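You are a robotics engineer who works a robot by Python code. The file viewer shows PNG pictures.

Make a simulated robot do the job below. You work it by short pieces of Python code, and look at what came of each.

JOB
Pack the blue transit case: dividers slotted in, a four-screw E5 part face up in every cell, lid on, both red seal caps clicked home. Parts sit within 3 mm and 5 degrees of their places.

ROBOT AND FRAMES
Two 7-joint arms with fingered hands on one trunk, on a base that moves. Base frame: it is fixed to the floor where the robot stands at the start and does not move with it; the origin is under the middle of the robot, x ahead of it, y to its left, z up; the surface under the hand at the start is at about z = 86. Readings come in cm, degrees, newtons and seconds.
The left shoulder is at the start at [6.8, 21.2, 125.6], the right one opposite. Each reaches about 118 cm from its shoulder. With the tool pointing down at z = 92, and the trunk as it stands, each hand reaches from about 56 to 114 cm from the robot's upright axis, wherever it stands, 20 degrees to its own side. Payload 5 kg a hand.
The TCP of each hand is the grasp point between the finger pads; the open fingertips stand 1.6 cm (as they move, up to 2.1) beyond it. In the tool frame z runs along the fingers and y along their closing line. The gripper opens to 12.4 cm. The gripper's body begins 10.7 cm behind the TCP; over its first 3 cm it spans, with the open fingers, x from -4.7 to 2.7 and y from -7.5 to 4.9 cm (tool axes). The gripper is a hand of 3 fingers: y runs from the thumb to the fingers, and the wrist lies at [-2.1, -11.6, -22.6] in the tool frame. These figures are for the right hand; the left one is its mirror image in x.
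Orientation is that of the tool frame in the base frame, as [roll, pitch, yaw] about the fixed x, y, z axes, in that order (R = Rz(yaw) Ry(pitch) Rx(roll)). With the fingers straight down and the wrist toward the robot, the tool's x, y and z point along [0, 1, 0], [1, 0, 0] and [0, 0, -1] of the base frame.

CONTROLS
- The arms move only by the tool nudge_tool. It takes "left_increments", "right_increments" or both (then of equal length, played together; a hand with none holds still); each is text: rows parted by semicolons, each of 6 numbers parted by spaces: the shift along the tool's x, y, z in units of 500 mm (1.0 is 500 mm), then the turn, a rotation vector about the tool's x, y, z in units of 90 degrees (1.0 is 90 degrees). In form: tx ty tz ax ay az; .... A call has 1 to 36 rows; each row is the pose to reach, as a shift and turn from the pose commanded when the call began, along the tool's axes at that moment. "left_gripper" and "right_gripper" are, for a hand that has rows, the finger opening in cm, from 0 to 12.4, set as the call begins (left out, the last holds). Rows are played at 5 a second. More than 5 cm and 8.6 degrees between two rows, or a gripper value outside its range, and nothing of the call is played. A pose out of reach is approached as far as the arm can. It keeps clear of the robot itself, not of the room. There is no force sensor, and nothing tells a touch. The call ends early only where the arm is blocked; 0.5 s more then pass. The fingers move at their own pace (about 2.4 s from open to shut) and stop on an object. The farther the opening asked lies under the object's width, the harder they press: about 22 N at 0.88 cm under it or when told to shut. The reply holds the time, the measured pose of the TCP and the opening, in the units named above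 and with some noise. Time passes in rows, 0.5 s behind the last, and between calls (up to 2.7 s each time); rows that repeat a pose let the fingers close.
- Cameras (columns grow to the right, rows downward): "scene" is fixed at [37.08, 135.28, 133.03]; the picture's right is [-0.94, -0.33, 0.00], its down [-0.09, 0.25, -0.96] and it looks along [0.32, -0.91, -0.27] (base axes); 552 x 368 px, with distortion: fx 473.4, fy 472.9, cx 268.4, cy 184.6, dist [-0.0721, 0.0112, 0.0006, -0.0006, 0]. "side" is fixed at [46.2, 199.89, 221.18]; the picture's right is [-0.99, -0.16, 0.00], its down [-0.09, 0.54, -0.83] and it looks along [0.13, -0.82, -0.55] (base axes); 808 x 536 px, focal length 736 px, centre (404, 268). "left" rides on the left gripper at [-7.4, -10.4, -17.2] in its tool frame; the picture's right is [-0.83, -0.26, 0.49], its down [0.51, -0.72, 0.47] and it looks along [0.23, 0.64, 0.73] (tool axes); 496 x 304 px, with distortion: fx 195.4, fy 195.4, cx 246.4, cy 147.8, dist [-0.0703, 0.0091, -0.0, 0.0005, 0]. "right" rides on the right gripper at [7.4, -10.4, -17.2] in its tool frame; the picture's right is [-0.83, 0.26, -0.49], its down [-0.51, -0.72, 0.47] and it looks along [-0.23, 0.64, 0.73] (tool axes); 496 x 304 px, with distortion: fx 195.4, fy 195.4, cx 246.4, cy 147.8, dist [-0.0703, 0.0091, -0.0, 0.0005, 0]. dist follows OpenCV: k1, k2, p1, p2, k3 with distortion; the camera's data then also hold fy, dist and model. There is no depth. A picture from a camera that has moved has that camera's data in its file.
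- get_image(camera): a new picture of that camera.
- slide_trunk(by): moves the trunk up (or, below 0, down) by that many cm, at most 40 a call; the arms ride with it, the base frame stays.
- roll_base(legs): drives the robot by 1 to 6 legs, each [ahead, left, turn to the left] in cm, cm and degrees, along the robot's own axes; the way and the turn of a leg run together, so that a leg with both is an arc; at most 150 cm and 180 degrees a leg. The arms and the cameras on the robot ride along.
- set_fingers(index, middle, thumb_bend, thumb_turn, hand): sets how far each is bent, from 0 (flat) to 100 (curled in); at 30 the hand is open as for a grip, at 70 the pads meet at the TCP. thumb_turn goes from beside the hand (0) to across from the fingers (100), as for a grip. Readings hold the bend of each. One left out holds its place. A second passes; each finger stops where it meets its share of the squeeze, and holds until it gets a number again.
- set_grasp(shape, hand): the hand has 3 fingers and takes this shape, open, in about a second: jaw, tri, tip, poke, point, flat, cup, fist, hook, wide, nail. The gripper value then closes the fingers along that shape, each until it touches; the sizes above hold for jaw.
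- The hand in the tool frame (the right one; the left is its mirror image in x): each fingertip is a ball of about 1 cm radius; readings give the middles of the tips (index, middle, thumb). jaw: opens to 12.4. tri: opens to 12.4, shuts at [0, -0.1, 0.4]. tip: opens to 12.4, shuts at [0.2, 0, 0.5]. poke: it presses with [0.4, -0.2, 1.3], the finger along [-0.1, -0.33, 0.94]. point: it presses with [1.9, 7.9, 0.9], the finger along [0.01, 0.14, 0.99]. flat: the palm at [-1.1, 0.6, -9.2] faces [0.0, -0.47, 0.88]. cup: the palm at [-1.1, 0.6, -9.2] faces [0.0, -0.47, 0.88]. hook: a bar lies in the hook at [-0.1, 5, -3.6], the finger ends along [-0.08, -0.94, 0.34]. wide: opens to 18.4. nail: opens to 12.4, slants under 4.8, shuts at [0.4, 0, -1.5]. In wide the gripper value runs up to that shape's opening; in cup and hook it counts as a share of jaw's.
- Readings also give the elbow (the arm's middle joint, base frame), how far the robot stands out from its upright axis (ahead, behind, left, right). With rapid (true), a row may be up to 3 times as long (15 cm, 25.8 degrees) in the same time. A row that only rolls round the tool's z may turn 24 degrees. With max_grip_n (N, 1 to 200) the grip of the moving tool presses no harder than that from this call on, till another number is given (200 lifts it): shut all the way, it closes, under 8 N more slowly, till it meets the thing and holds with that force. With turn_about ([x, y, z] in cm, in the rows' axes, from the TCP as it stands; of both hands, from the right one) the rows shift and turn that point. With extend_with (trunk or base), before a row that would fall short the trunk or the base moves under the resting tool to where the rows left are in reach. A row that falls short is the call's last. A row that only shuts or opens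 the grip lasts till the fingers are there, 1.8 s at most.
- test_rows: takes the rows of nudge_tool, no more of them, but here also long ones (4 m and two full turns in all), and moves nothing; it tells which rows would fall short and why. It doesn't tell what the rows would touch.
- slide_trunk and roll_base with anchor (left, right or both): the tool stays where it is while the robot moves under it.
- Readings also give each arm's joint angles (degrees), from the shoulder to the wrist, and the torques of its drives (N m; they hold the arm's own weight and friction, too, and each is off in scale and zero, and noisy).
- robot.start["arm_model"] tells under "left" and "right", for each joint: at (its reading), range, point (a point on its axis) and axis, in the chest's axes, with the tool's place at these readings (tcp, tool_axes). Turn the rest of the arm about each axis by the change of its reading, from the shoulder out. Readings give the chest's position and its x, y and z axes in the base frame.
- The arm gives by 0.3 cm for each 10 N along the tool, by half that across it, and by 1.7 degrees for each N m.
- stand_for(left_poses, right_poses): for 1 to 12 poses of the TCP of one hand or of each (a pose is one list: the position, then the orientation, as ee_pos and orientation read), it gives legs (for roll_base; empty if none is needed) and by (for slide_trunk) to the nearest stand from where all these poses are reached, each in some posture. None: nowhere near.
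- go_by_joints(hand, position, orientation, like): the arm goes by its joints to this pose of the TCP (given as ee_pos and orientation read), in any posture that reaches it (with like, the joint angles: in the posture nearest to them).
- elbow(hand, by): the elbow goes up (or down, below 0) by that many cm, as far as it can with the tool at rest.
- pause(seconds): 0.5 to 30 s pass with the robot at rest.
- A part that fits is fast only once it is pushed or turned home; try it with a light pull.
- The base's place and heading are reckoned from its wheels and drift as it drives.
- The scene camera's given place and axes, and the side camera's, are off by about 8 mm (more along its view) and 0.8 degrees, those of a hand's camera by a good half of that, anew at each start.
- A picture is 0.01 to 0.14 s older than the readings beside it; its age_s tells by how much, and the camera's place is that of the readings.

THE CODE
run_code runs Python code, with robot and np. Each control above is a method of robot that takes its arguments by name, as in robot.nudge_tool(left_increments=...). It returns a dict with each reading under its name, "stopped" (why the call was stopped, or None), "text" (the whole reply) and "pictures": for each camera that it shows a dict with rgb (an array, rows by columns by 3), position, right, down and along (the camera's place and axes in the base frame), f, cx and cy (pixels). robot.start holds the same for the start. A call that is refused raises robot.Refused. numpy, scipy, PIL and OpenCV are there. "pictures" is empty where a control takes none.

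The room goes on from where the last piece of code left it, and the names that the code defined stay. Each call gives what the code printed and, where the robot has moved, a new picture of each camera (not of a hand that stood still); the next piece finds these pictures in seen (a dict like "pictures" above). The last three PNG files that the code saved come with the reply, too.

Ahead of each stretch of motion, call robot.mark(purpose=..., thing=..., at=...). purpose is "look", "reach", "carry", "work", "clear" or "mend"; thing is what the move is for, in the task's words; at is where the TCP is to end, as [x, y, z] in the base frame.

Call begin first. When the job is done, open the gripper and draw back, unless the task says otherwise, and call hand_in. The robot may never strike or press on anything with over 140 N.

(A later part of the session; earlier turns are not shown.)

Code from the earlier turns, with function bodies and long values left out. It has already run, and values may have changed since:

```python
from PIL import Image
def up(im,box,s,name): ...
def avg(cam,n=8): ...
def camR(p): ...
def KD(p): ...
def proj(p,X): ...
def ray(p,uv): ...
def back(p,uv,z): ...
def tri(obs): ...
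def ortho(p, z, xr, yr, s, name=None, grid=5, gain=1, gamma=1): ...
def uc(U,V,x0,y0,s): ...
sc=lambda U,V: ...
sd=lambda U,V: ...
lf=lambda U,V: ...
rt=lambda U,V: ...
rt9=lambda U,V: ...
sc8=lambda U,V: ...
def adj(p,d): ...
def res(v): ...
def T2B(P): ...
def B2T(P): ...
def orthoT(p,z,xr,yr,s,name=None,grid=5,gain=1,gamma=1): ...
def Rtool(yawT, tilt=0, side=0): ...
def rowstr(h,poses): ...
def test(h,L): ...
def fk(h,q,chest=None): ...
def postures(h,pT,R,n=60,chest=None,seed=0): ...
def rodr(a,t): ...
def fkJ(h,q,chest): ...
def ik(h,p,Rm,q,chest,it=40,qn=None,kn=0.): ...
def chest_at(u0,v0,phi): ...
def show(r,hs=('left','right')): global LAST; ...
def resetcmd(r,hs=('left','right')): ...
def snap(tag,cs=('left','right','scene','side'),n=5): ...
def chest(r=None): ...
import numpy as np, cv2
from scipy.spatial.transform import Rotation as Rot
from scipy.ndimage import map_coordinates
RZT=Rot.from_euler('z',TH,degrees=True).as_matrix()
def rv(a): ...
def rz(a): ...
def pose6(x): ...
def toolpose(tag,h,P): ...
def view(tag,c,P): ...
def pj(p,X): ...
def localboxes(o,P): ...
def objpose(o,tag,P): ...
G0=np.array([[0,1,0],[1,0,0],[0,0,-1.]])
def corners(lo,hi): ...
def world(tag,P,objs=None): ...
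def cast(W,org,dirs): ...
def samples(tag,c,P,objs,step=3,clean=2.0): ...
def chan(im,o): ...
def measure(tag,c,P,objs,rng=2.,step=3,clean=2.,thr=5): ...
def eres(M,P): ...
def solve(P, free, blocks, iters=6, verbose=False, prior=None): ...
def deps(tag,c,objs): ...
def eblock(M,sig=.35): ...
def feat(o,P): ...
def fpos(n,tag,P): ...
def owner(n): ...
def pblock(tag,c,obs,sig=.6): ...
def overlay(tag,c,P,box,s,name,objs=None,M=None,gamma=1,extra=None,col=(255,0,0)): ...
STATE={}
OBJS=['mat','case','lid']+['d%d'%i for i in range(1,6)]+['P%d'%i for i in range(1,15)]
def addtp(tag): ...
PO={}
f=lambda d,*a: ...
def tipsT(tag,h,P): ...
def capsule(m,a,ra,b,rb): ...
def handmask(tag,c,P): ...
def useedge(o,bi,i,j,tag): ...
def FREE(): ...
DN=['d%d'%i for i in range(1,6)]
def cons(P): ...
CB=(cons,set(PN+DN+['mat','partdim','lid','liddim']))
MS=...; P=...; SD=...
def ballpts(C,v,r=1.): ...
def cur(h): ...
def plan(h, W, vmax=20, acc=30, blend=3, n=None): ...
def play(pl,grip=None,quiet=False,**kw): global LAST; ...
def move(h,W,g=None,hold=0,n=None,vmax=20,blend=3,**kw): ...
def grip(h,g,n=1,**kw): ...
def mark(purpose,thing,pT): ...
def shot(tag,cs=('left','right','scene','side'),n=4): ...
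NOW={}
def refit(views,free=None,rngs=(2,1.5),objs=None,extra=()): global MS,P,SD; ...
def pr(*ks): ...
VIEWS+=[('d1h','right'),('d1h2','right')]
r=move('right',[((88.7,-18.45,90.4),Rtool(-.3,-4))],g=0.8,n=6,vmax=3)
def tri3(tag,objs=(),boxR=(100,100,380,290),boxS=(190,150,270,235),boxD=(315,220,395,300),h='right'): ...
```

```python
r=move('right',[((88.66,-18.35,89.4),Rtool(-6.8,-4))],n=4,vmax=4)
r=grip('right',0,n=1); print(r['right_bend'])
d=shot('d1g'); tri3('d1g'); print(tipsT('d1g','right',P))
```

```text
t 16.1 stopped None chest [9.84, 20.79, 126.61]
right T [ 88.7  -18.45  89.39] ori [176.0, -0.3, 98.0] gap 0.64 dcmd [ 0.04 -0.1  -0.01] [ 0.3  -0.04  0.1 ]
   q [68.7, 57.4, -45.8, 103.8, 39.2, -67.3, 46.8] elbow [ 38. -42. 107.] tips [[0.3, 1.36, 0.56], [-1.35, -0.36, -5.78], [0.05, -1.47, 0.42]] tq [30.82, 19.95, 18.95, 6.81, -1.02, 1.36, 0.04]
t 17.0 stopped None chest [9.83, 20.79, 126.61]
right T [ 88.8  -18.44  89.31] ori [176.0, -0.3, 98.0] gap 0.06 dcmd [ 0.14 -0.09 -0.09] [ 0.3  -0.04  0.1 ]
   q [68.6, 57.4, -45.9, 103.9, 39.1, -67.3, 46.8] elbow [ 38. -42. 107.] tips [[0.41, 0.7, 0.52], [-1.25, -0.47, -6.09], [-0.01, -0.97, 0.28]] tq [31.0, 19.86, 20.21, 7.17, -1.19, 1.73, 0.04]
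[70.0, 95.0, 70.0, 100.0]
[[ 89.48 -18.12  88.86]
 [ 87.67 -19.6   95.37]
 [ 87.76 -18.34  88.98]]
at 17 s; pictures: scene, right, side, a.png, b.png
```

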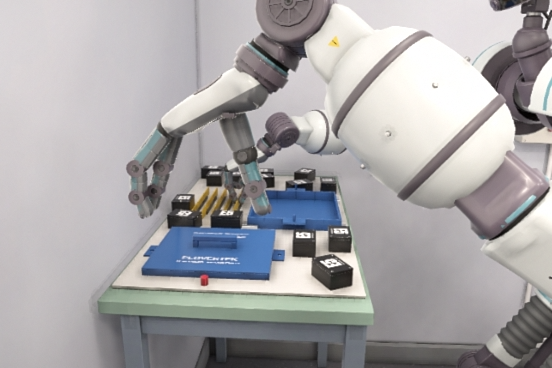

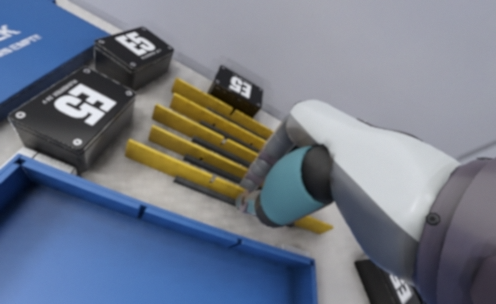

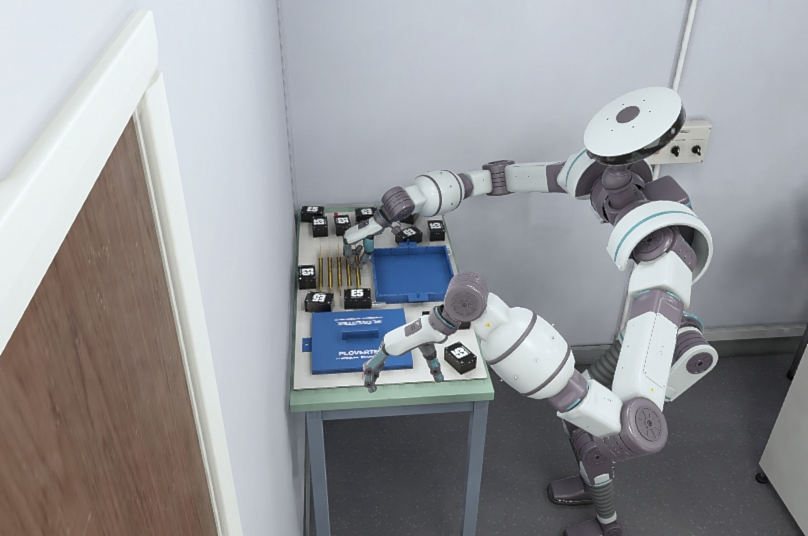

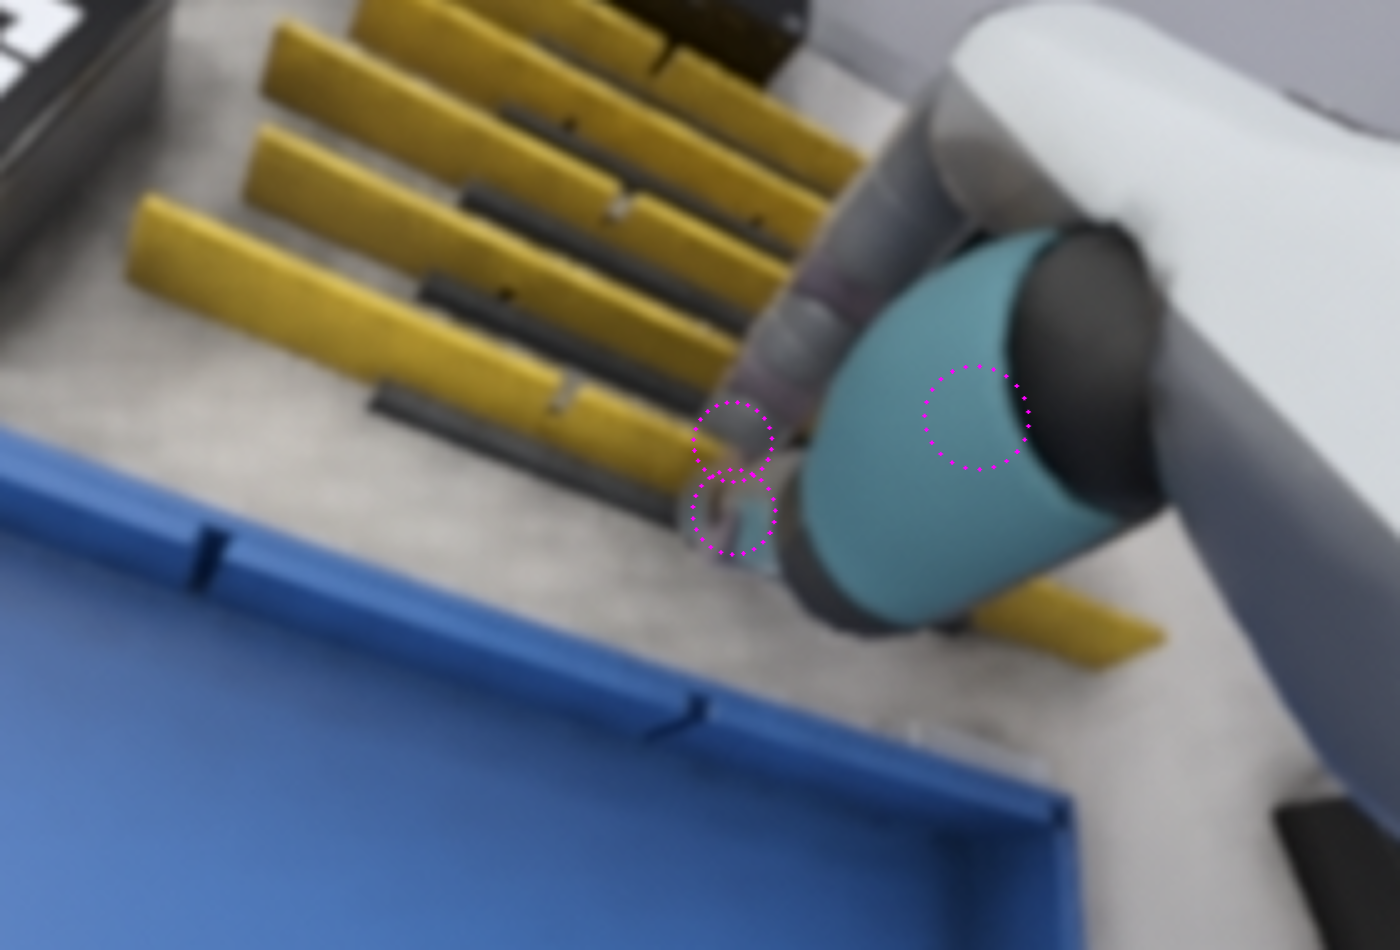

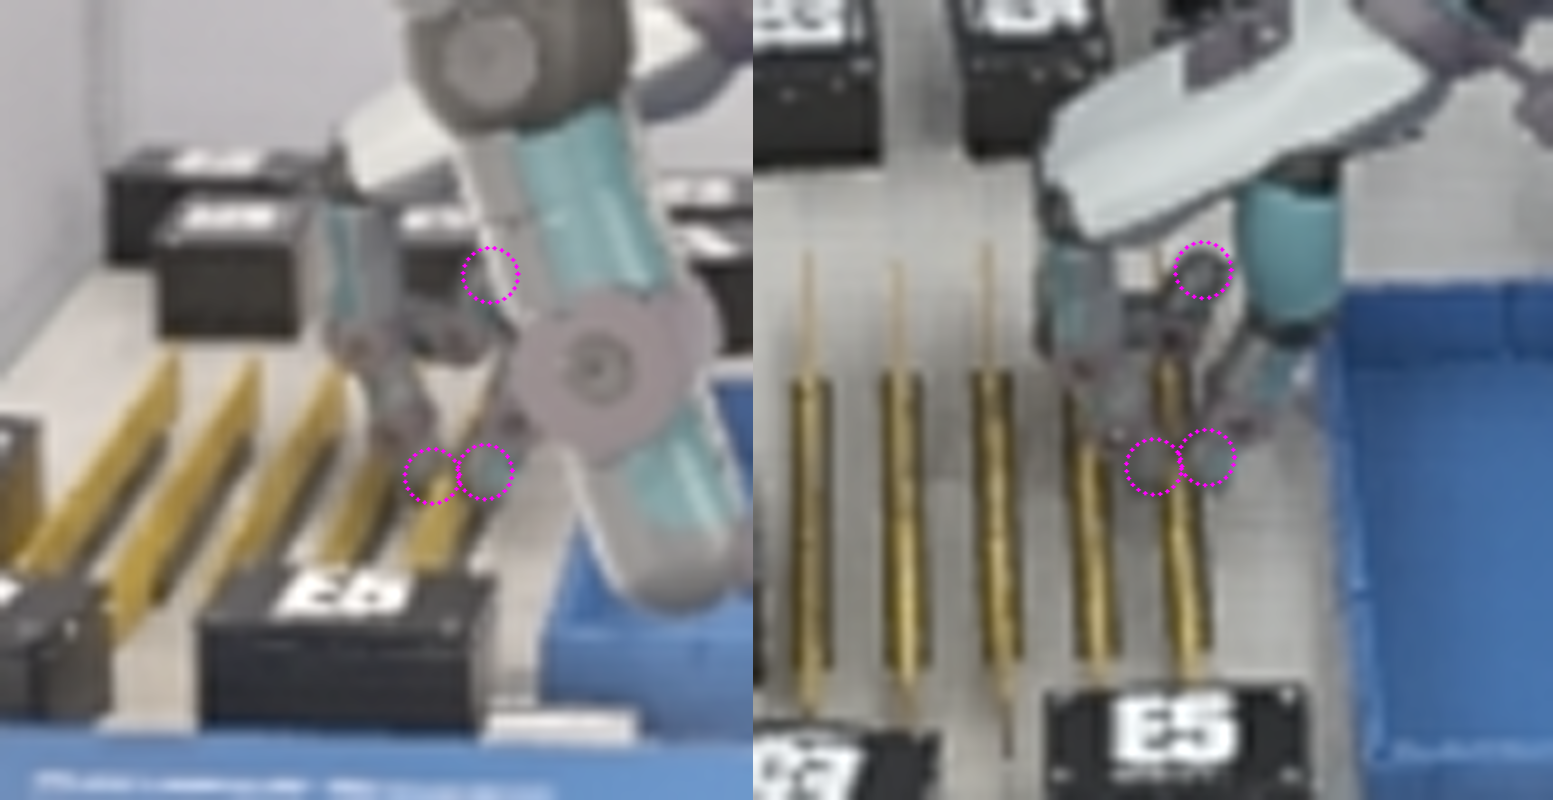

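```python
mark('carry','first divider',[77.2,-13.4,89.8])
p,R=cur('right')
r=move('right',[(p+[0,0,4.5],None)],vmax=5)
d=shot('d1l'); tri3('d1l')
```

```text
t 18.6 stopped None chest [9.86, 20.81, 126.36]
right T [ 88.73 -18.22  94.02] ori [175.9, -0.3, 98.1] gap 0.06 dcmd [0.07 0.13 0.12] [ 0.29 -0.13  0.2 ]
   q [72.4, 58.2, -45.4, 105.6, 42.1, -71.1, 46.1] elbow [ 39. -43. 108.] tips [[0.61, 0.79, 0.42], [-1.34, -0.28, -7.07], [0.0, -0.77, 0.34]] tq [30.87, 17.35, 18.86, 5.67, -0.84, 1.47, 0.04]
at 19 s; pictures: scene, right, side, a.png, b.png
```

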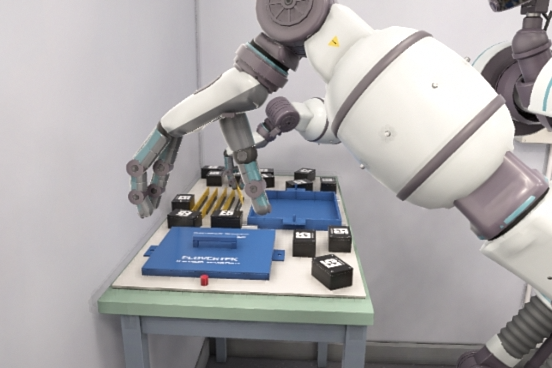

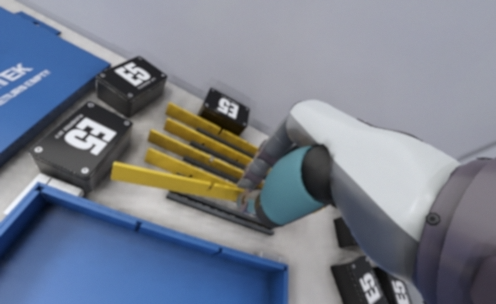

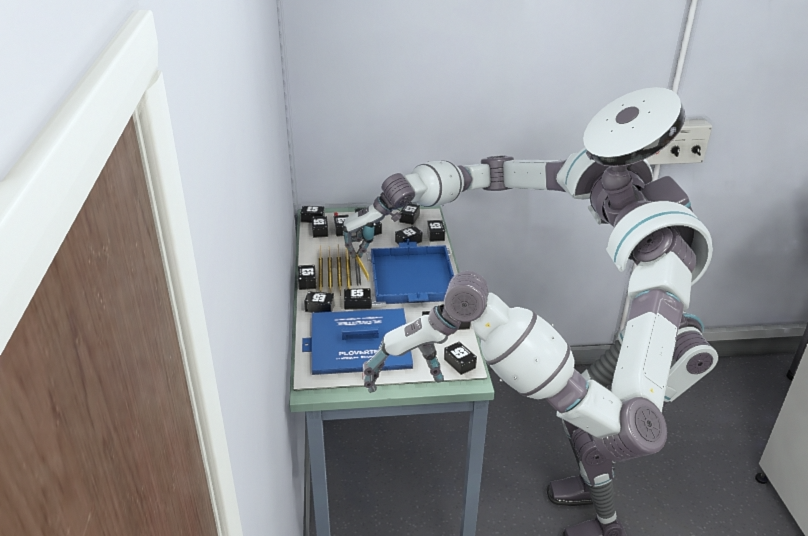

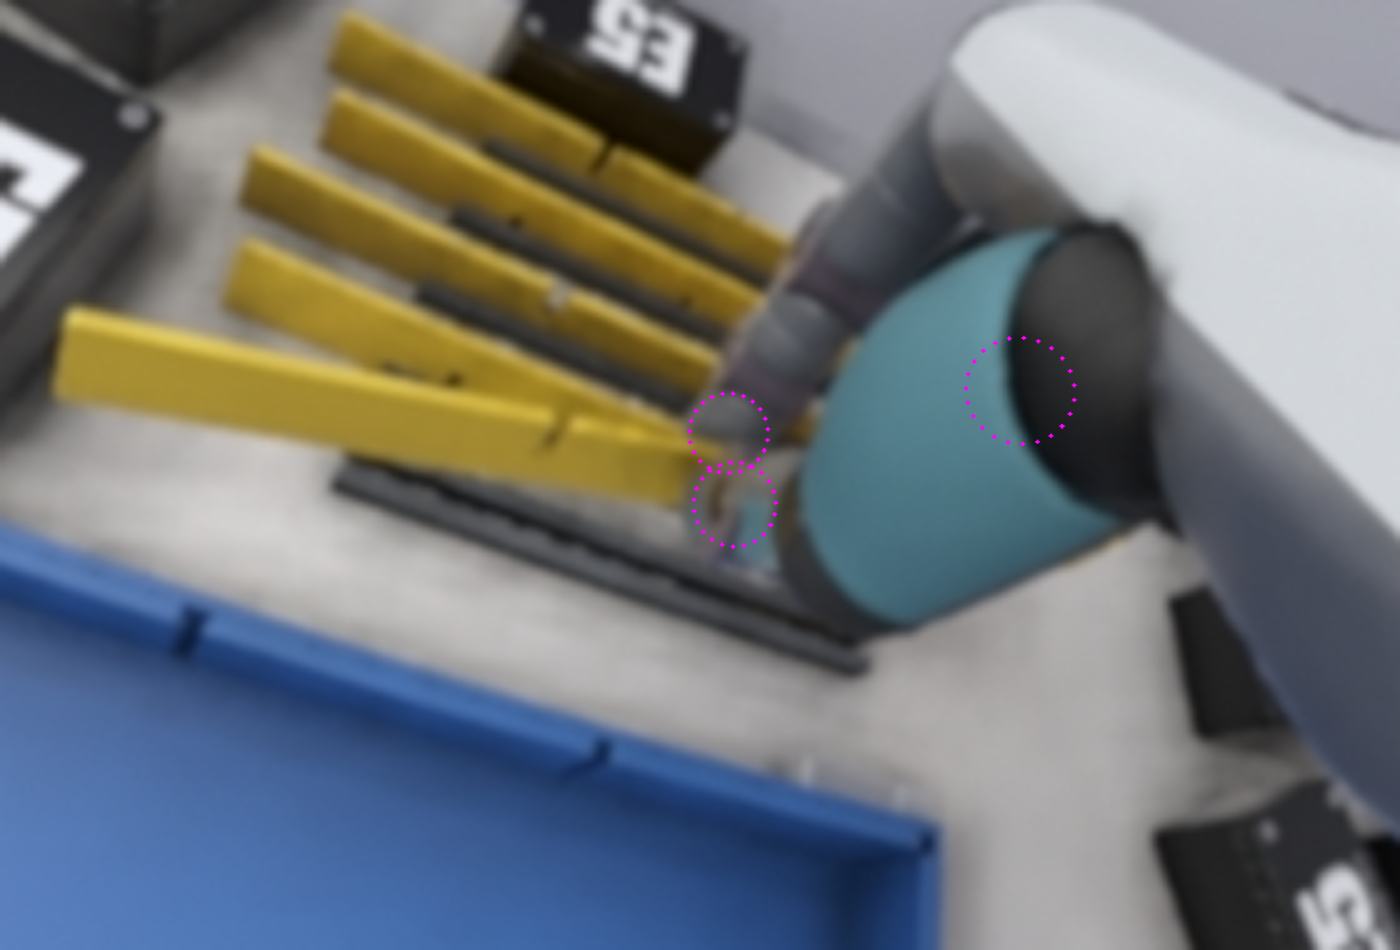

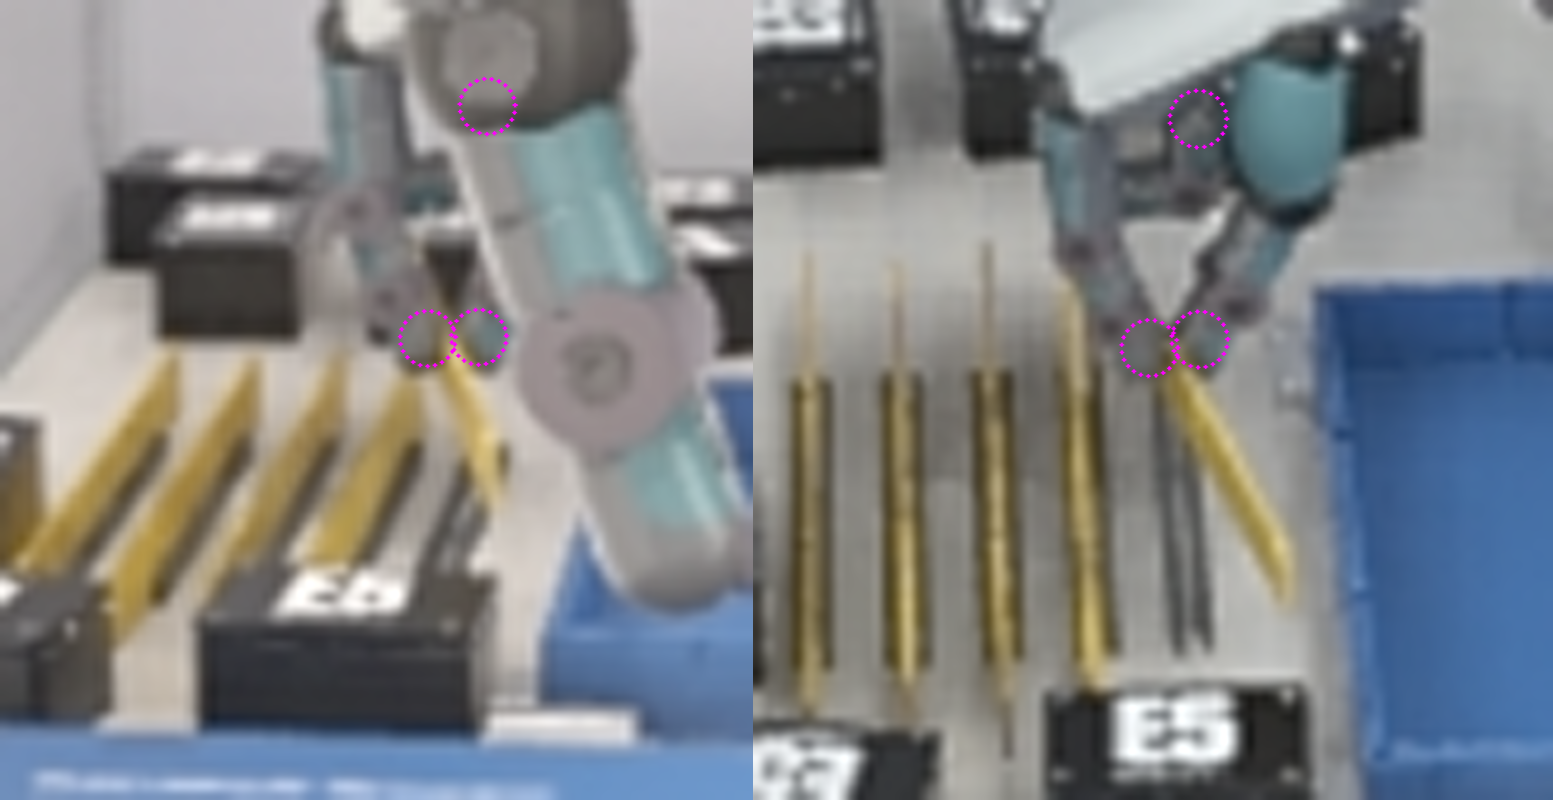

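```python
lib4=r'''
def rmeasure(tag,c,P,o):
    v=view(tag,c,P); W=world(tag,P); p,R,bs=W[o]; lo,hi=bs[0]; mask=handmask(tag,c,P); Y=chan(v['f32'],'d').astype(np.float32)
    Cn=corners(lo,hi)@R.T+p; A=Cn[[0,1,4,5]].mean(0); B=Cn[[2,3,6,7]].mean(0); a,b=pj(v,np.array([A,B])); T=(b-a)/np.linalg.norm(b-a); N=np.array([-T[1],T[0]])
    n=int(np.linalg.norm(b-a)/1.5); out=[]; hw=np.abs((pj(v,Cn[[0,1,4,5]])-a)@N).max(); hl=np.abs((pj(v,Cn[[0,1,4,5]])-a)@T).max()
    for t in (np.arange(n)+.5)/n:
        X=A*(1-t)+B*t; uv=pj(v,X)
        if min(t,1-t)*np.linalg.norm(b-a)<hl+1: continue
        s=np.arange(-hw-2.5,hw+2.51,.25); q=uv+s[:,None]*N
        if mask[q[:,1].round().astype(int),q[:,0].round().astype(int)].any(): continue
        dd=X-v['position']; L=np.linalg.norm(dd); bb,ids=cast({k:w for k,w in W.items() if k!=o},v['position'],(dd/L)[None])
        if bb[0]<L: continue
        y=map_coordinates(Y,[q[:,1],q[:,0]],order=1); y0,y1=y[:2].mean(),y[-2:].mean()
        if abs(y0-y1)>18 or max(y0,y1)>25: continue
        y=y-np.linspace(y0,y1,len(y))
        if y.max()<20: continue
        y=np.maximum(y-.15*y.max(),0); out.append((t,*(uv+N*(y@s)/y.sum())))
    if len(out)<3: return None
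    out=np.array(out); w=np.zeros((len(out),8)); w[:,[0,1,4,5]]=(1-out[:,:1])/4; w[:,[2,3,6,7]]=out[:,:1]/4
    return dict(tag=tag,c=c,uv=out[:,1:],N=np.tile(N,(len(out),1)),groups={(o,0):(np.arange(len(out)),w)},bi=np.full(len(out),4),objs=[o])
def to6(p,R):
    yaw=np.degrees(np.arctan2(-R[0,1]+R[1,0],R[1,1]+R[0,0])); a=np.degrees(cv2.Rodrigues(rz(yaw).T@R)[0].ravel()); return np.r_[p,yaw,a[0],a[1]]
def sethold(o,tag,h,w6):
    k='%s@%s%s'%(o,h[0].upper(),tag); tp,tR=toolpose(tag,h,P); G=tR@G0.T; p,R=pose6(w6); P[k]=to6(G.T@(p-tp),G.T@R); STATE[tag][o]=k; NOW[o]=k; return k
def newhold(o,tag,h):
    k='%s@%s%s'%(o,h[0].upper(),tag); P[k]=P[NOW[o]].copy(); STATE[tag][o]=k; NOW[o]=k; return k
def wpose(o,tag): return to6(*objpose(o,tag,P))
def fitview(tag,h,objs,free,rngs=(3,2,1.5),fixed=('scene','side'),ridge=(),extra=(),bg=None):
    # fit free parameters and this view's tool pose; objs are measured in all cameras, bg only in the hand camera
    global P,SD,MS
    F=dict(free); F['tp:%s:%s'%(tag,h)]=[.05]*3+[.1]*3; pri={k:P[k].copy() for k in free}
    bg=[o for o in OBJS if o not in objs] if bg is None else bg
    for rg in rngs:
        MS=[measure(tag,h,P,objs,rng=rg,step=2),measure(tag,h,P,bg,rng=2)]+[measure(tag,c,P,objs,rng=min(rg,2),step=2) for c in fixed]+[rmeasure(tag,c,P,o) for c in fixed for o in ridge]
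        MS=[m for m in MS if m]
        P,SD=solve(P,F,[eblock(m) for m in MS]+list(extra),6,prior=pri)
    print([(m['c'],m['objs'][0] if len(m['objs'])==1 else '*',len(m['uv']),float(eres(m,P).mean().round(2)),float(eres(m,P).std().round(2))) for m in MS])
    for k in F: print('  ',k,P[k],SD[k])
def MM(c): 
    u=[m['uv'] for m in MS if m['c']==c]; return {'uv':np.vstack(u)} if u else None
def views3(tag,h,objs,boxR,boxS,boxD,extra=None,pts=True):
    overlay(tag,h,P,boxR,min(1450/(boxR[2]-boxR[0]),1100/(boxR[3]-boxR[1])),'a.png',objs=objs,M=MM(h) if pts else None,extra=extra)
    a=overlay(tag,'scene',P,boxS,min(800/(boxS[3]-boxS[1]),800/(boxS[2]-boxS[0])),None,objs=objs,M=MM('scene') if pts else None,gamma=.8,extra=extra)
    b=overlay(tag,'side',P,boxD,min(800/(boxD[3]-boxD[1]),800/(boxD[2]-boxD[0])),None,objs=objs,M=MM('side') if pts else None,gamma=.8,extra=extra)
    H=max(a.shape[0],b.shape[0]); pad=lambda x:np.pad(x,((0,H-x.shape[0]),(0,0),(0,0)))
    Image.fromarray(np.hstack([pad(a),pad(b)])).save('b.png')
'''
exec(lib4)
k=sethold('d1','d1l','right',[88.6,-18.2,94.1,14.5,0,0])
def cornerblock(tag,c,o,obs,sig=.7):
    # obs: list of (local point as function of dims, uv)
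    def f(P):
        p,R=objpose(o,tag,P); return ((pj(view(tag,c,P),np.array([p+R@np.array(x) for x,_ in obs]))-np.array([u for _,u in obs]))/sig).ravel()
    return f,deps(tag,c,[o])
L=13.24
bl=[cornerblock('d1l','right','d1',[((.1,L,0),uc(72,305,100,100,5)),((-.1,L,-2.7),uc(50,397,100,100,5)),((0,4.27,0),uc(563,417,100,100,5))]),cornerblock('d1l','side','d1',[((0,L,-2.7),uc(1288-753,608,315,220,10)),((0,-L,0),uc(1070-753,275,315,220,10))]),cornerblock('d1l','scene','d1',[((0,L,-2.7),uc(497,520,190,150,800/85))])]
P,SD=solve(P,{k:[1,1,1,10,10,10]},bl,8); pr(k)
fitview('d1l','right',['d1'],{k:[.5,.5,.5,3,3,5]},ridge=['d1'])
print(wpose('d1','d1l'))
views3('d1l','right',['d1'],(80,100,380,290),(190,150,270,235),(315,220,395,300))
```

```text
d1@Rd1l [ 0.21  0.29 -0.16 19.08  3.55 10.67] [0.1  0.05 0.24 0.59 1.18 2.1 ]
[('right', 'd1', 58, 0.03, 0.24), ('right', '*', 415, 0.05, 0.4), ('scene', 'd1', 14, -0.0, 0.23), ('side', 'd1', 35, 0.09, 0.1), ('side', 'd1', 10, 0.0, 0.03)]
   d1@Rd1l [ 0.17  0.26  0.04 19.48  3.59  7.13] [0.02 0.01 0.04 0.14 0.3  0.29]
   tp:d1l:right [ 0.09  0.   -0.01  0.03  0.03 -0.01] [0.   0.01 0.01 0.04 0.04 0.02]
[ 88.92 -18.02  94.09  12.96   2.46   3.29]
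at 19 s; pictures: a.png, b.png
```

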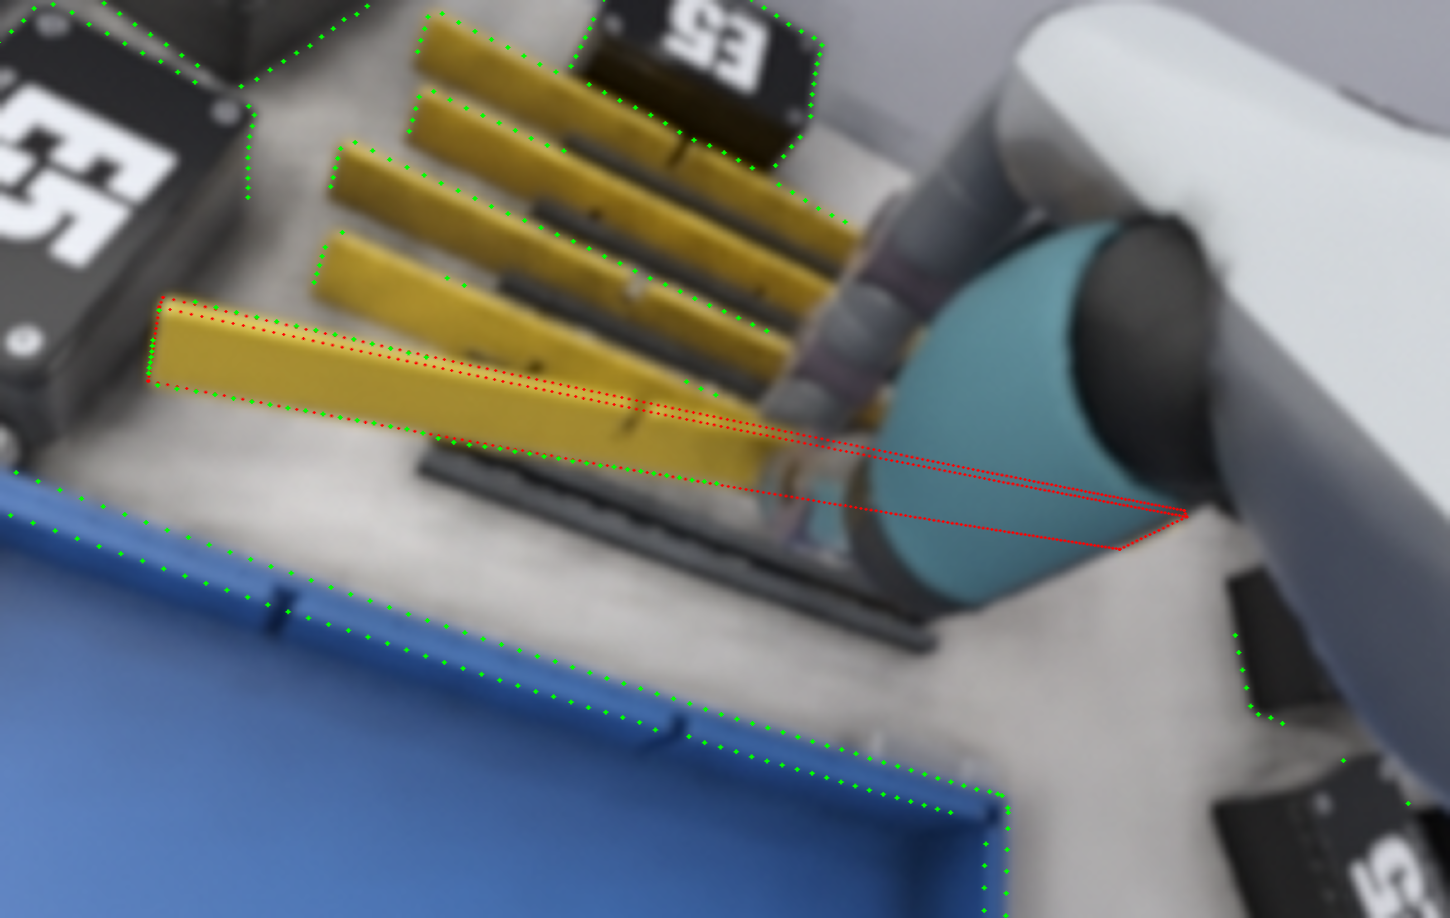

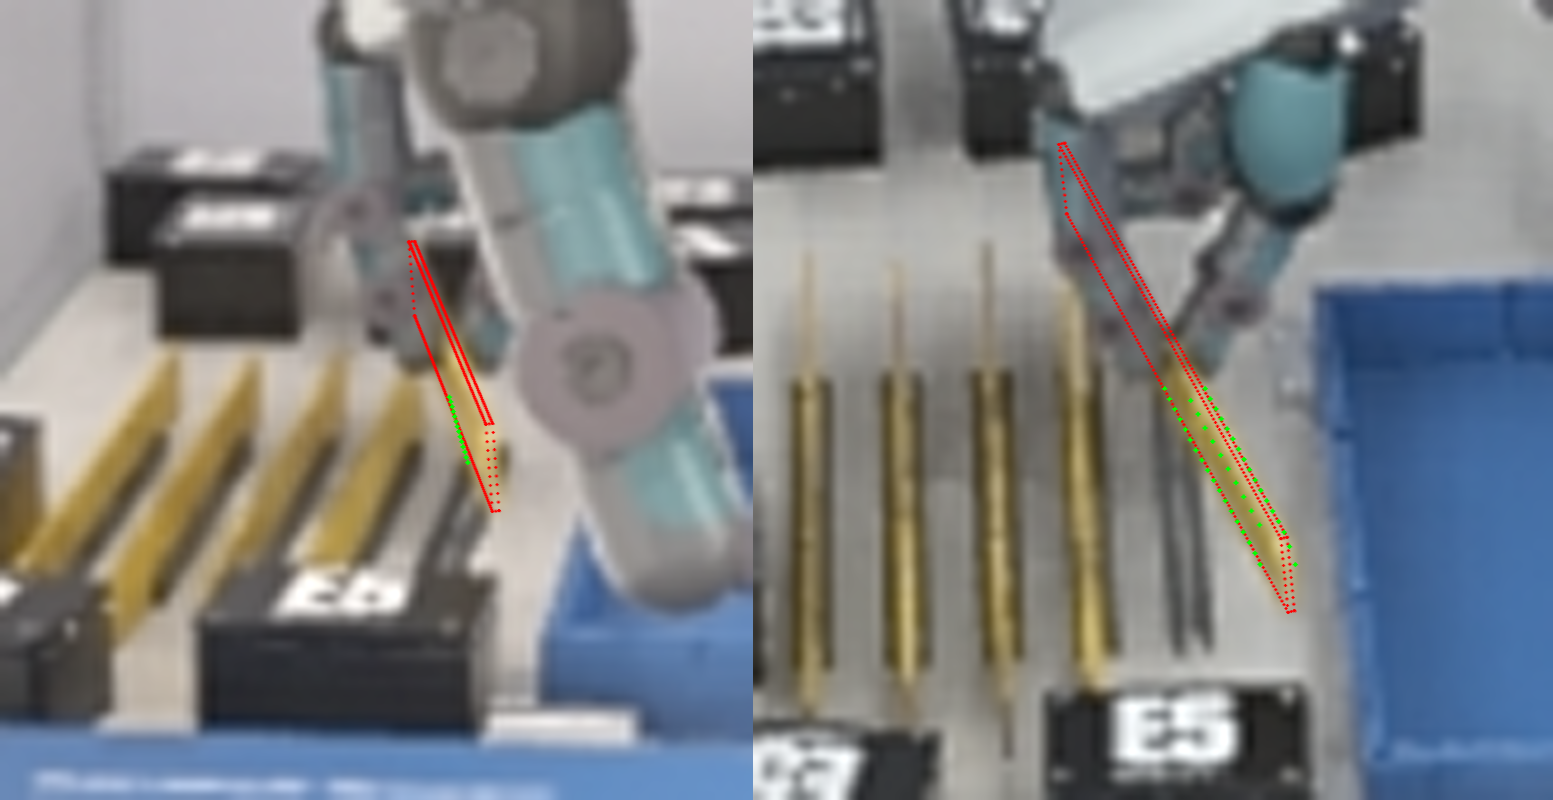

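```python
def toolfor(k,w6):
    p,R=pose6(w6); ph,Rh_=pose6(P[k]); G=R@Rh_.T; return p-G@ph,Rot.from_matrix(RZT@G@G0)
def casept(x,y,z=0):
    p,R=pose6(P['case']); return p+R@np.array([x,y,z])
def incase(o,tag):
    p,R=objpose(o,tag,P); pc,Rc=pose6(P['case']); return to6(Rc.T@(p-pc),Rc.T@R)
def divends(o,tag):
    p,R=pose6(incase(o,tag)); L=P['divdim'][0 if o in('d1','d3','d5') else 1]; H=P['divdim'][2]
    print(o,'in case',incase(o,tag),'bottom ends',p+R@[0,L,-H],p+R@[0,-L,-H])
mark('carry','first divider',casept(0,0))
tp,tR=toolfor(NOW['d1'],np.r_[casept(0,0,3.9),P['case'][3],0,0]); print(tp,tR.as_euler('xyz',degrees=True))
r=move('right',[((85,-17,95.2),None),(tp+[3,-.6,1.2],tR),(tp,tR,4)],vmax=12,g=0,max_grip_n=10)
d=shot('d1c'); k=newhold('d1','d1c','right')
MS=[]
views3('d1c','right',['d1','case'],(0,40,400,304),(235,160,355,240),(360,215,470,315))
```

```text
[ 70.86 -13.54  93.7 ] [172.08   1.    84.93]
t 21.2 stopped None chest [9.78, 20.8, 126.49]
right T [ 70.85 -13.5   93.63] ori [172.1, 1.0, 84.8] gap 0.0 dcmd [-0.    0.04 -0.07] [ 0.01  0.02 -0.13]
   q [60.9, 66.8, -45.8, 135.1, 26.8, -88.7, 76.5] elbow [ 32. -46. 110.] tips [[0.3, 0.86, 0.43], [-1.34, -0.28, -7.07], [0.01, -0.83, 0.43]] tq [21.67, 20.77, 16.23, 6.36, -1.36, 0.76, 0.02]
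at 21 s; pictures: scene, right, side, a.png, b.png
```

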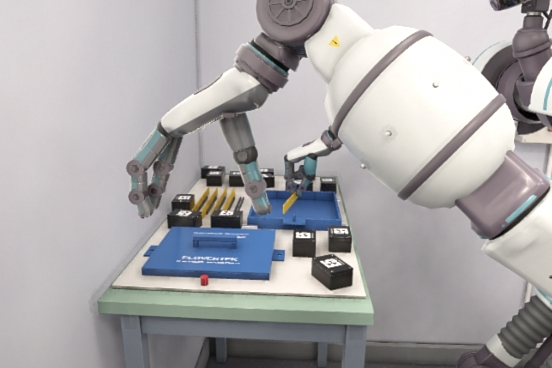

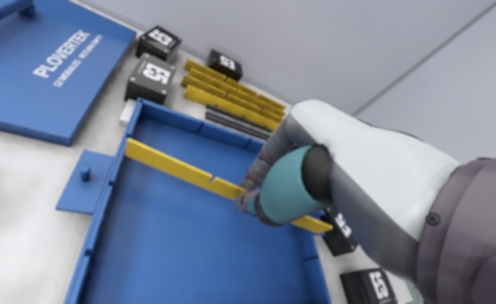

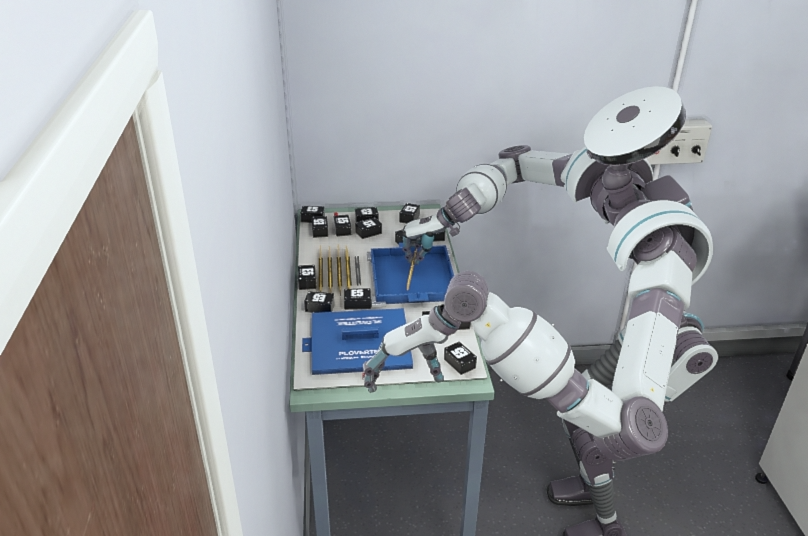

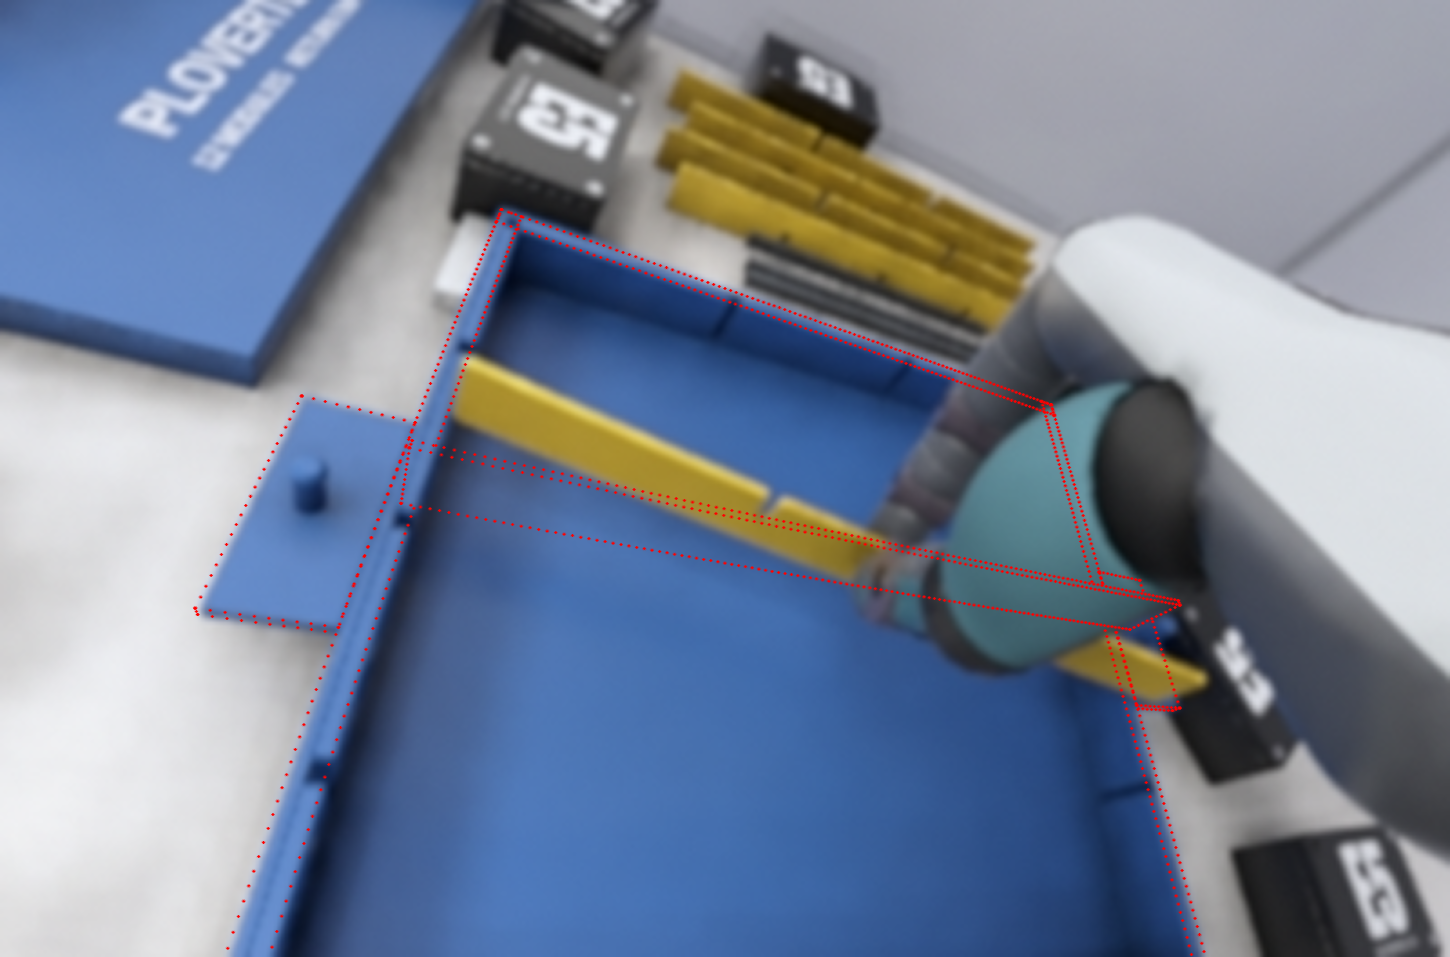

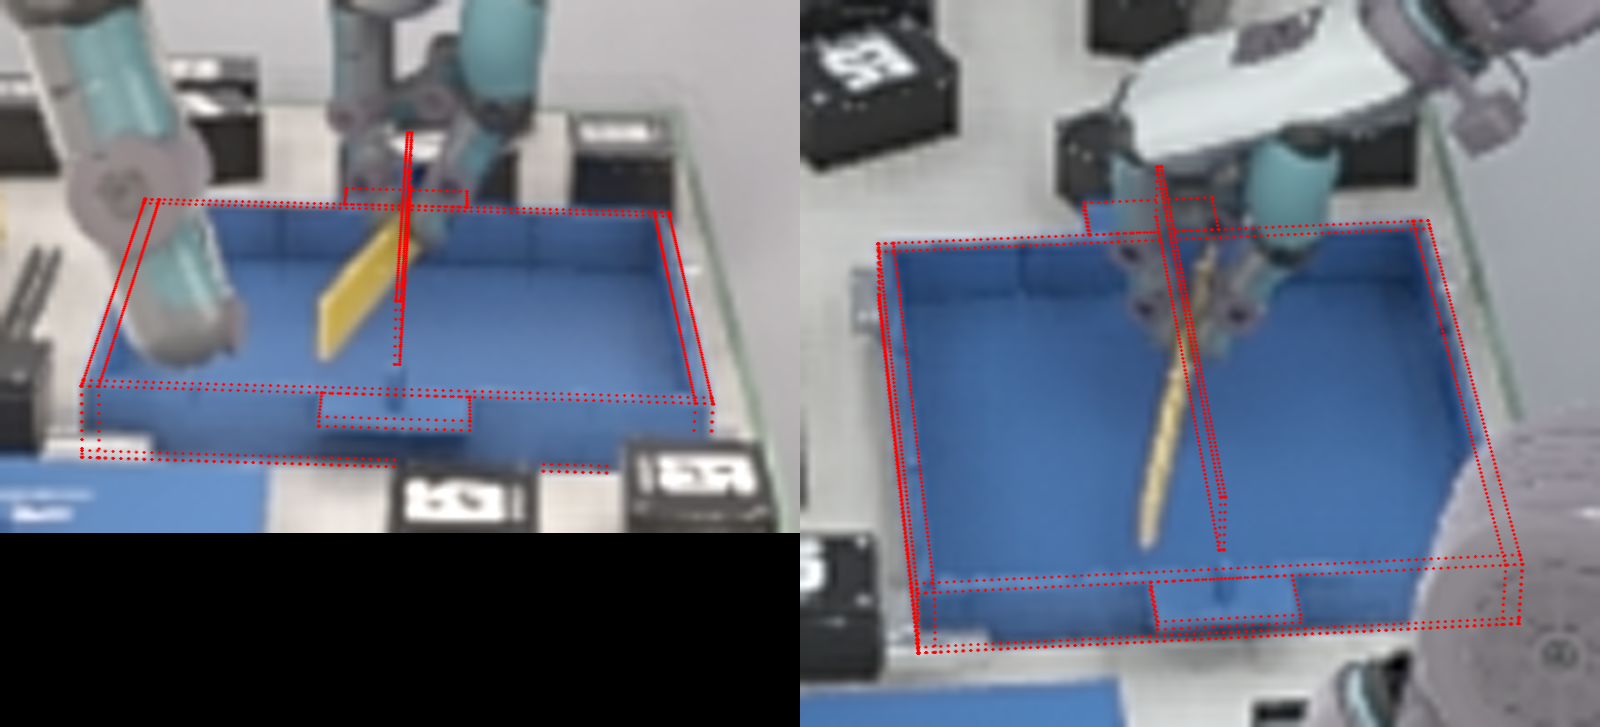

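```python
s=1450/400
bl=[cornerblock('d1c','right','d1',[((.1,L,0),uc(470,353,0,40,s)),((-.1,L,-2.7),uc(455,418,0,40,s)),((0,4.27,0),uc(775,495,0,40,s)),((0,-L,0),uc(1207,678,0,40,s)),((-.1,-L,-2.7),uc(1155,702,0,40,s))]),cornerblock('d1c','side','d1',[((0,L,-2.7),uc(1146-800,548,360,215,800/110))]),cornerblock('d1c','scene','d1',[((0,L,-2.7),uc(323,361,235,160,800/120)),((0,L,0),uc(321,297,235,160,800/120))])]
P,SD=solve(P,{k:[1,1,1,10,10,10]},bl,8); pr(k)
fitview('d1c','right',['d1'],{k:[.5,.5,.5,3,3,5]},ridge=['d1'])
def FREE2():
    F=FREE(); F['divdim']=[.3,.3,.2,.05]
    for t,c in VIEWS:
        for o,kk in STATE.get(t,{}).items():
            if kk: F[kk]=[.5,.5,.5,3,3,5] if '@' in kk else [.5,.5,.5,3,0,0]
    return F
VIEWS+=[('d1h3','right'),('d1l','right'),('d1c','right'),('d1c','scene'),('d1c','side')]
rb=[eblock(m) for m in [rmeasure('d1c','side',P,'d1'),rmeasure('d1c','scene',P,'d1'),rmeasure('d1l','side',P,'d1')] if m]
refit(VIEWS,FREE2(),extra=rb)
pr('case','casedim','divdim','mat','d1',k,'cam:right','cam:scene','cam:side','bias:right','tp:d1c:right')
divends('d1','d1c')
MS=[m for m in MS if m['tag']=='d1c']
a,b,w,H,fl,tw,tl,pu,pv,pp,ph=P['casedim']
def slotpts():
    a,b,w,H,fl,tw,tl,pu,pv,pp,ph=P['casedim']
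    return [casept(i*pu+e,s*(b-w+dd)) for i in(-1,0,1) for s in(1,-1) for e in(-.2,.2) for dd in(0,.45)]+[casept(s*(a-w+dd),i*pv+e) for i in(-.5,.5) for s in(1,-1) for e in(-.2,.2) for dd in(0,.45)]
views3('d1c','right',['d1','case'],(50,80,360,304),(235,160,355,240),(360,215,470,315),extra=slotpts(),pts=False)
```

```text
d1@Rd1c [0.17 0.15 0.08 6.15 0.6  7.91] [0.06 0.05 0.07 0.23 0.33 1.66]
[('right', 'd1', 102, -0.04, 0.22), ('right', '*', 334, 0.04, 0.48), ('scene', 'd1', 43, -0.1, 0.32), ('side', 'd1', 33, 0.55, 0.29), ('scene', 'd1', 5, 0.31, 0.01), ('side', 'd1', 12, 0.2, 0.14)]
   d1@Rd1c [ 0.19  0.35 -0.03  5.36 -1.04  7.26] [0.02 0.02 0.03 0.11 0.21 0.23]
   tp:d1c:right [-0.08  0.05  0.11 -0.    0.14 -0.1 ] [0.01 0.01 0.01 0.04 0.03 0.02]
[('start', 'scene', 483, 0.23), ('start', 'side', 350, 0.37), ('start', 'left', 465, 0.28), ('start', 'right', 385, 0.39), ('stand', 'right', 370, 0.38), ('stand', 'left', 24, 0.18), ('stand', 'side', 345, 0.36), ('w1', 'right', 434, 0.35), ('d1h', 'right', 504, 0.28), ('d1h2', 'right', 509, 0.29), ('d1h3', 'right', 441, 0.28), ('d1l', 'right', 477, 0.31), ('d1c', 'right', 416, 0.37), ('d1c', 'scene', 413, 0.26), ('d1c', 'side', 336, 0.33)]
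case [ 71.11 -13.48  89.94  -0.24   0.     0.  ] [0.09 0.1  0.14 0.07 0.   0.  ]
casedim [12.76 13.72  0.7   3.1   2.8   2.98  2.8   6.05  8.55 15.42  1.47] [0.01 0.02 0.01 0.   0.   0.01 0.01 0.   0.   0.08 0.11]
divdim [13.23 12.25  2.35  0.28] [0.03 0.03 0.09 0.02]
mat [ 81.91 -11.58  86.77  -0.45   0.     0.  ] [0.27 0.18 0.14 0.33 0.   0.  ]
d1 [ 88.62 -18.45  89.42  -0.34   0.     0.  ] [0.09 0.1  0.14 0.07 0.   0.  ]
d1@Rd1c [ 0.3   0.24 -0.15  5.3  -1.04 11.49] [0.1  0.1  0.14 0.17 0.27 1.75]
cam:right [ 0.25 -0.53 -0.75 -0.44  0.28 -0.07] [0.1  0.12 0.12 0.05 0.05 0.06]
cam:scene [-0.05 -0.11  0.64 -0.1  -0.98  0.07] [0.16 0.14 0.17 0.02 0.06 0.04]
cam:side [-0.04 -0.34  0.45  0.34 -0.49  0.51] [0.23 0.17 0.27 0.03 0.06 0.05]
bias:right [ 0.1  -0.09  0.14  0.  ] [0.06 0.04 0.04 0.2 ]
tp:d1c:right [-0.03  0.03  0.08 -0.06  0.04 -0.1 ] [0.03 0.03 0.02 0.04 0.04 0.03]
d1 in case [  0.01   0.11   3.68 -14.68  -2.83   3.71] bottom ends [ 3.17 12.82  0.69] [ -3.49 -12.75   1.99]
at 21 s; pictures: a.png, b.png
```

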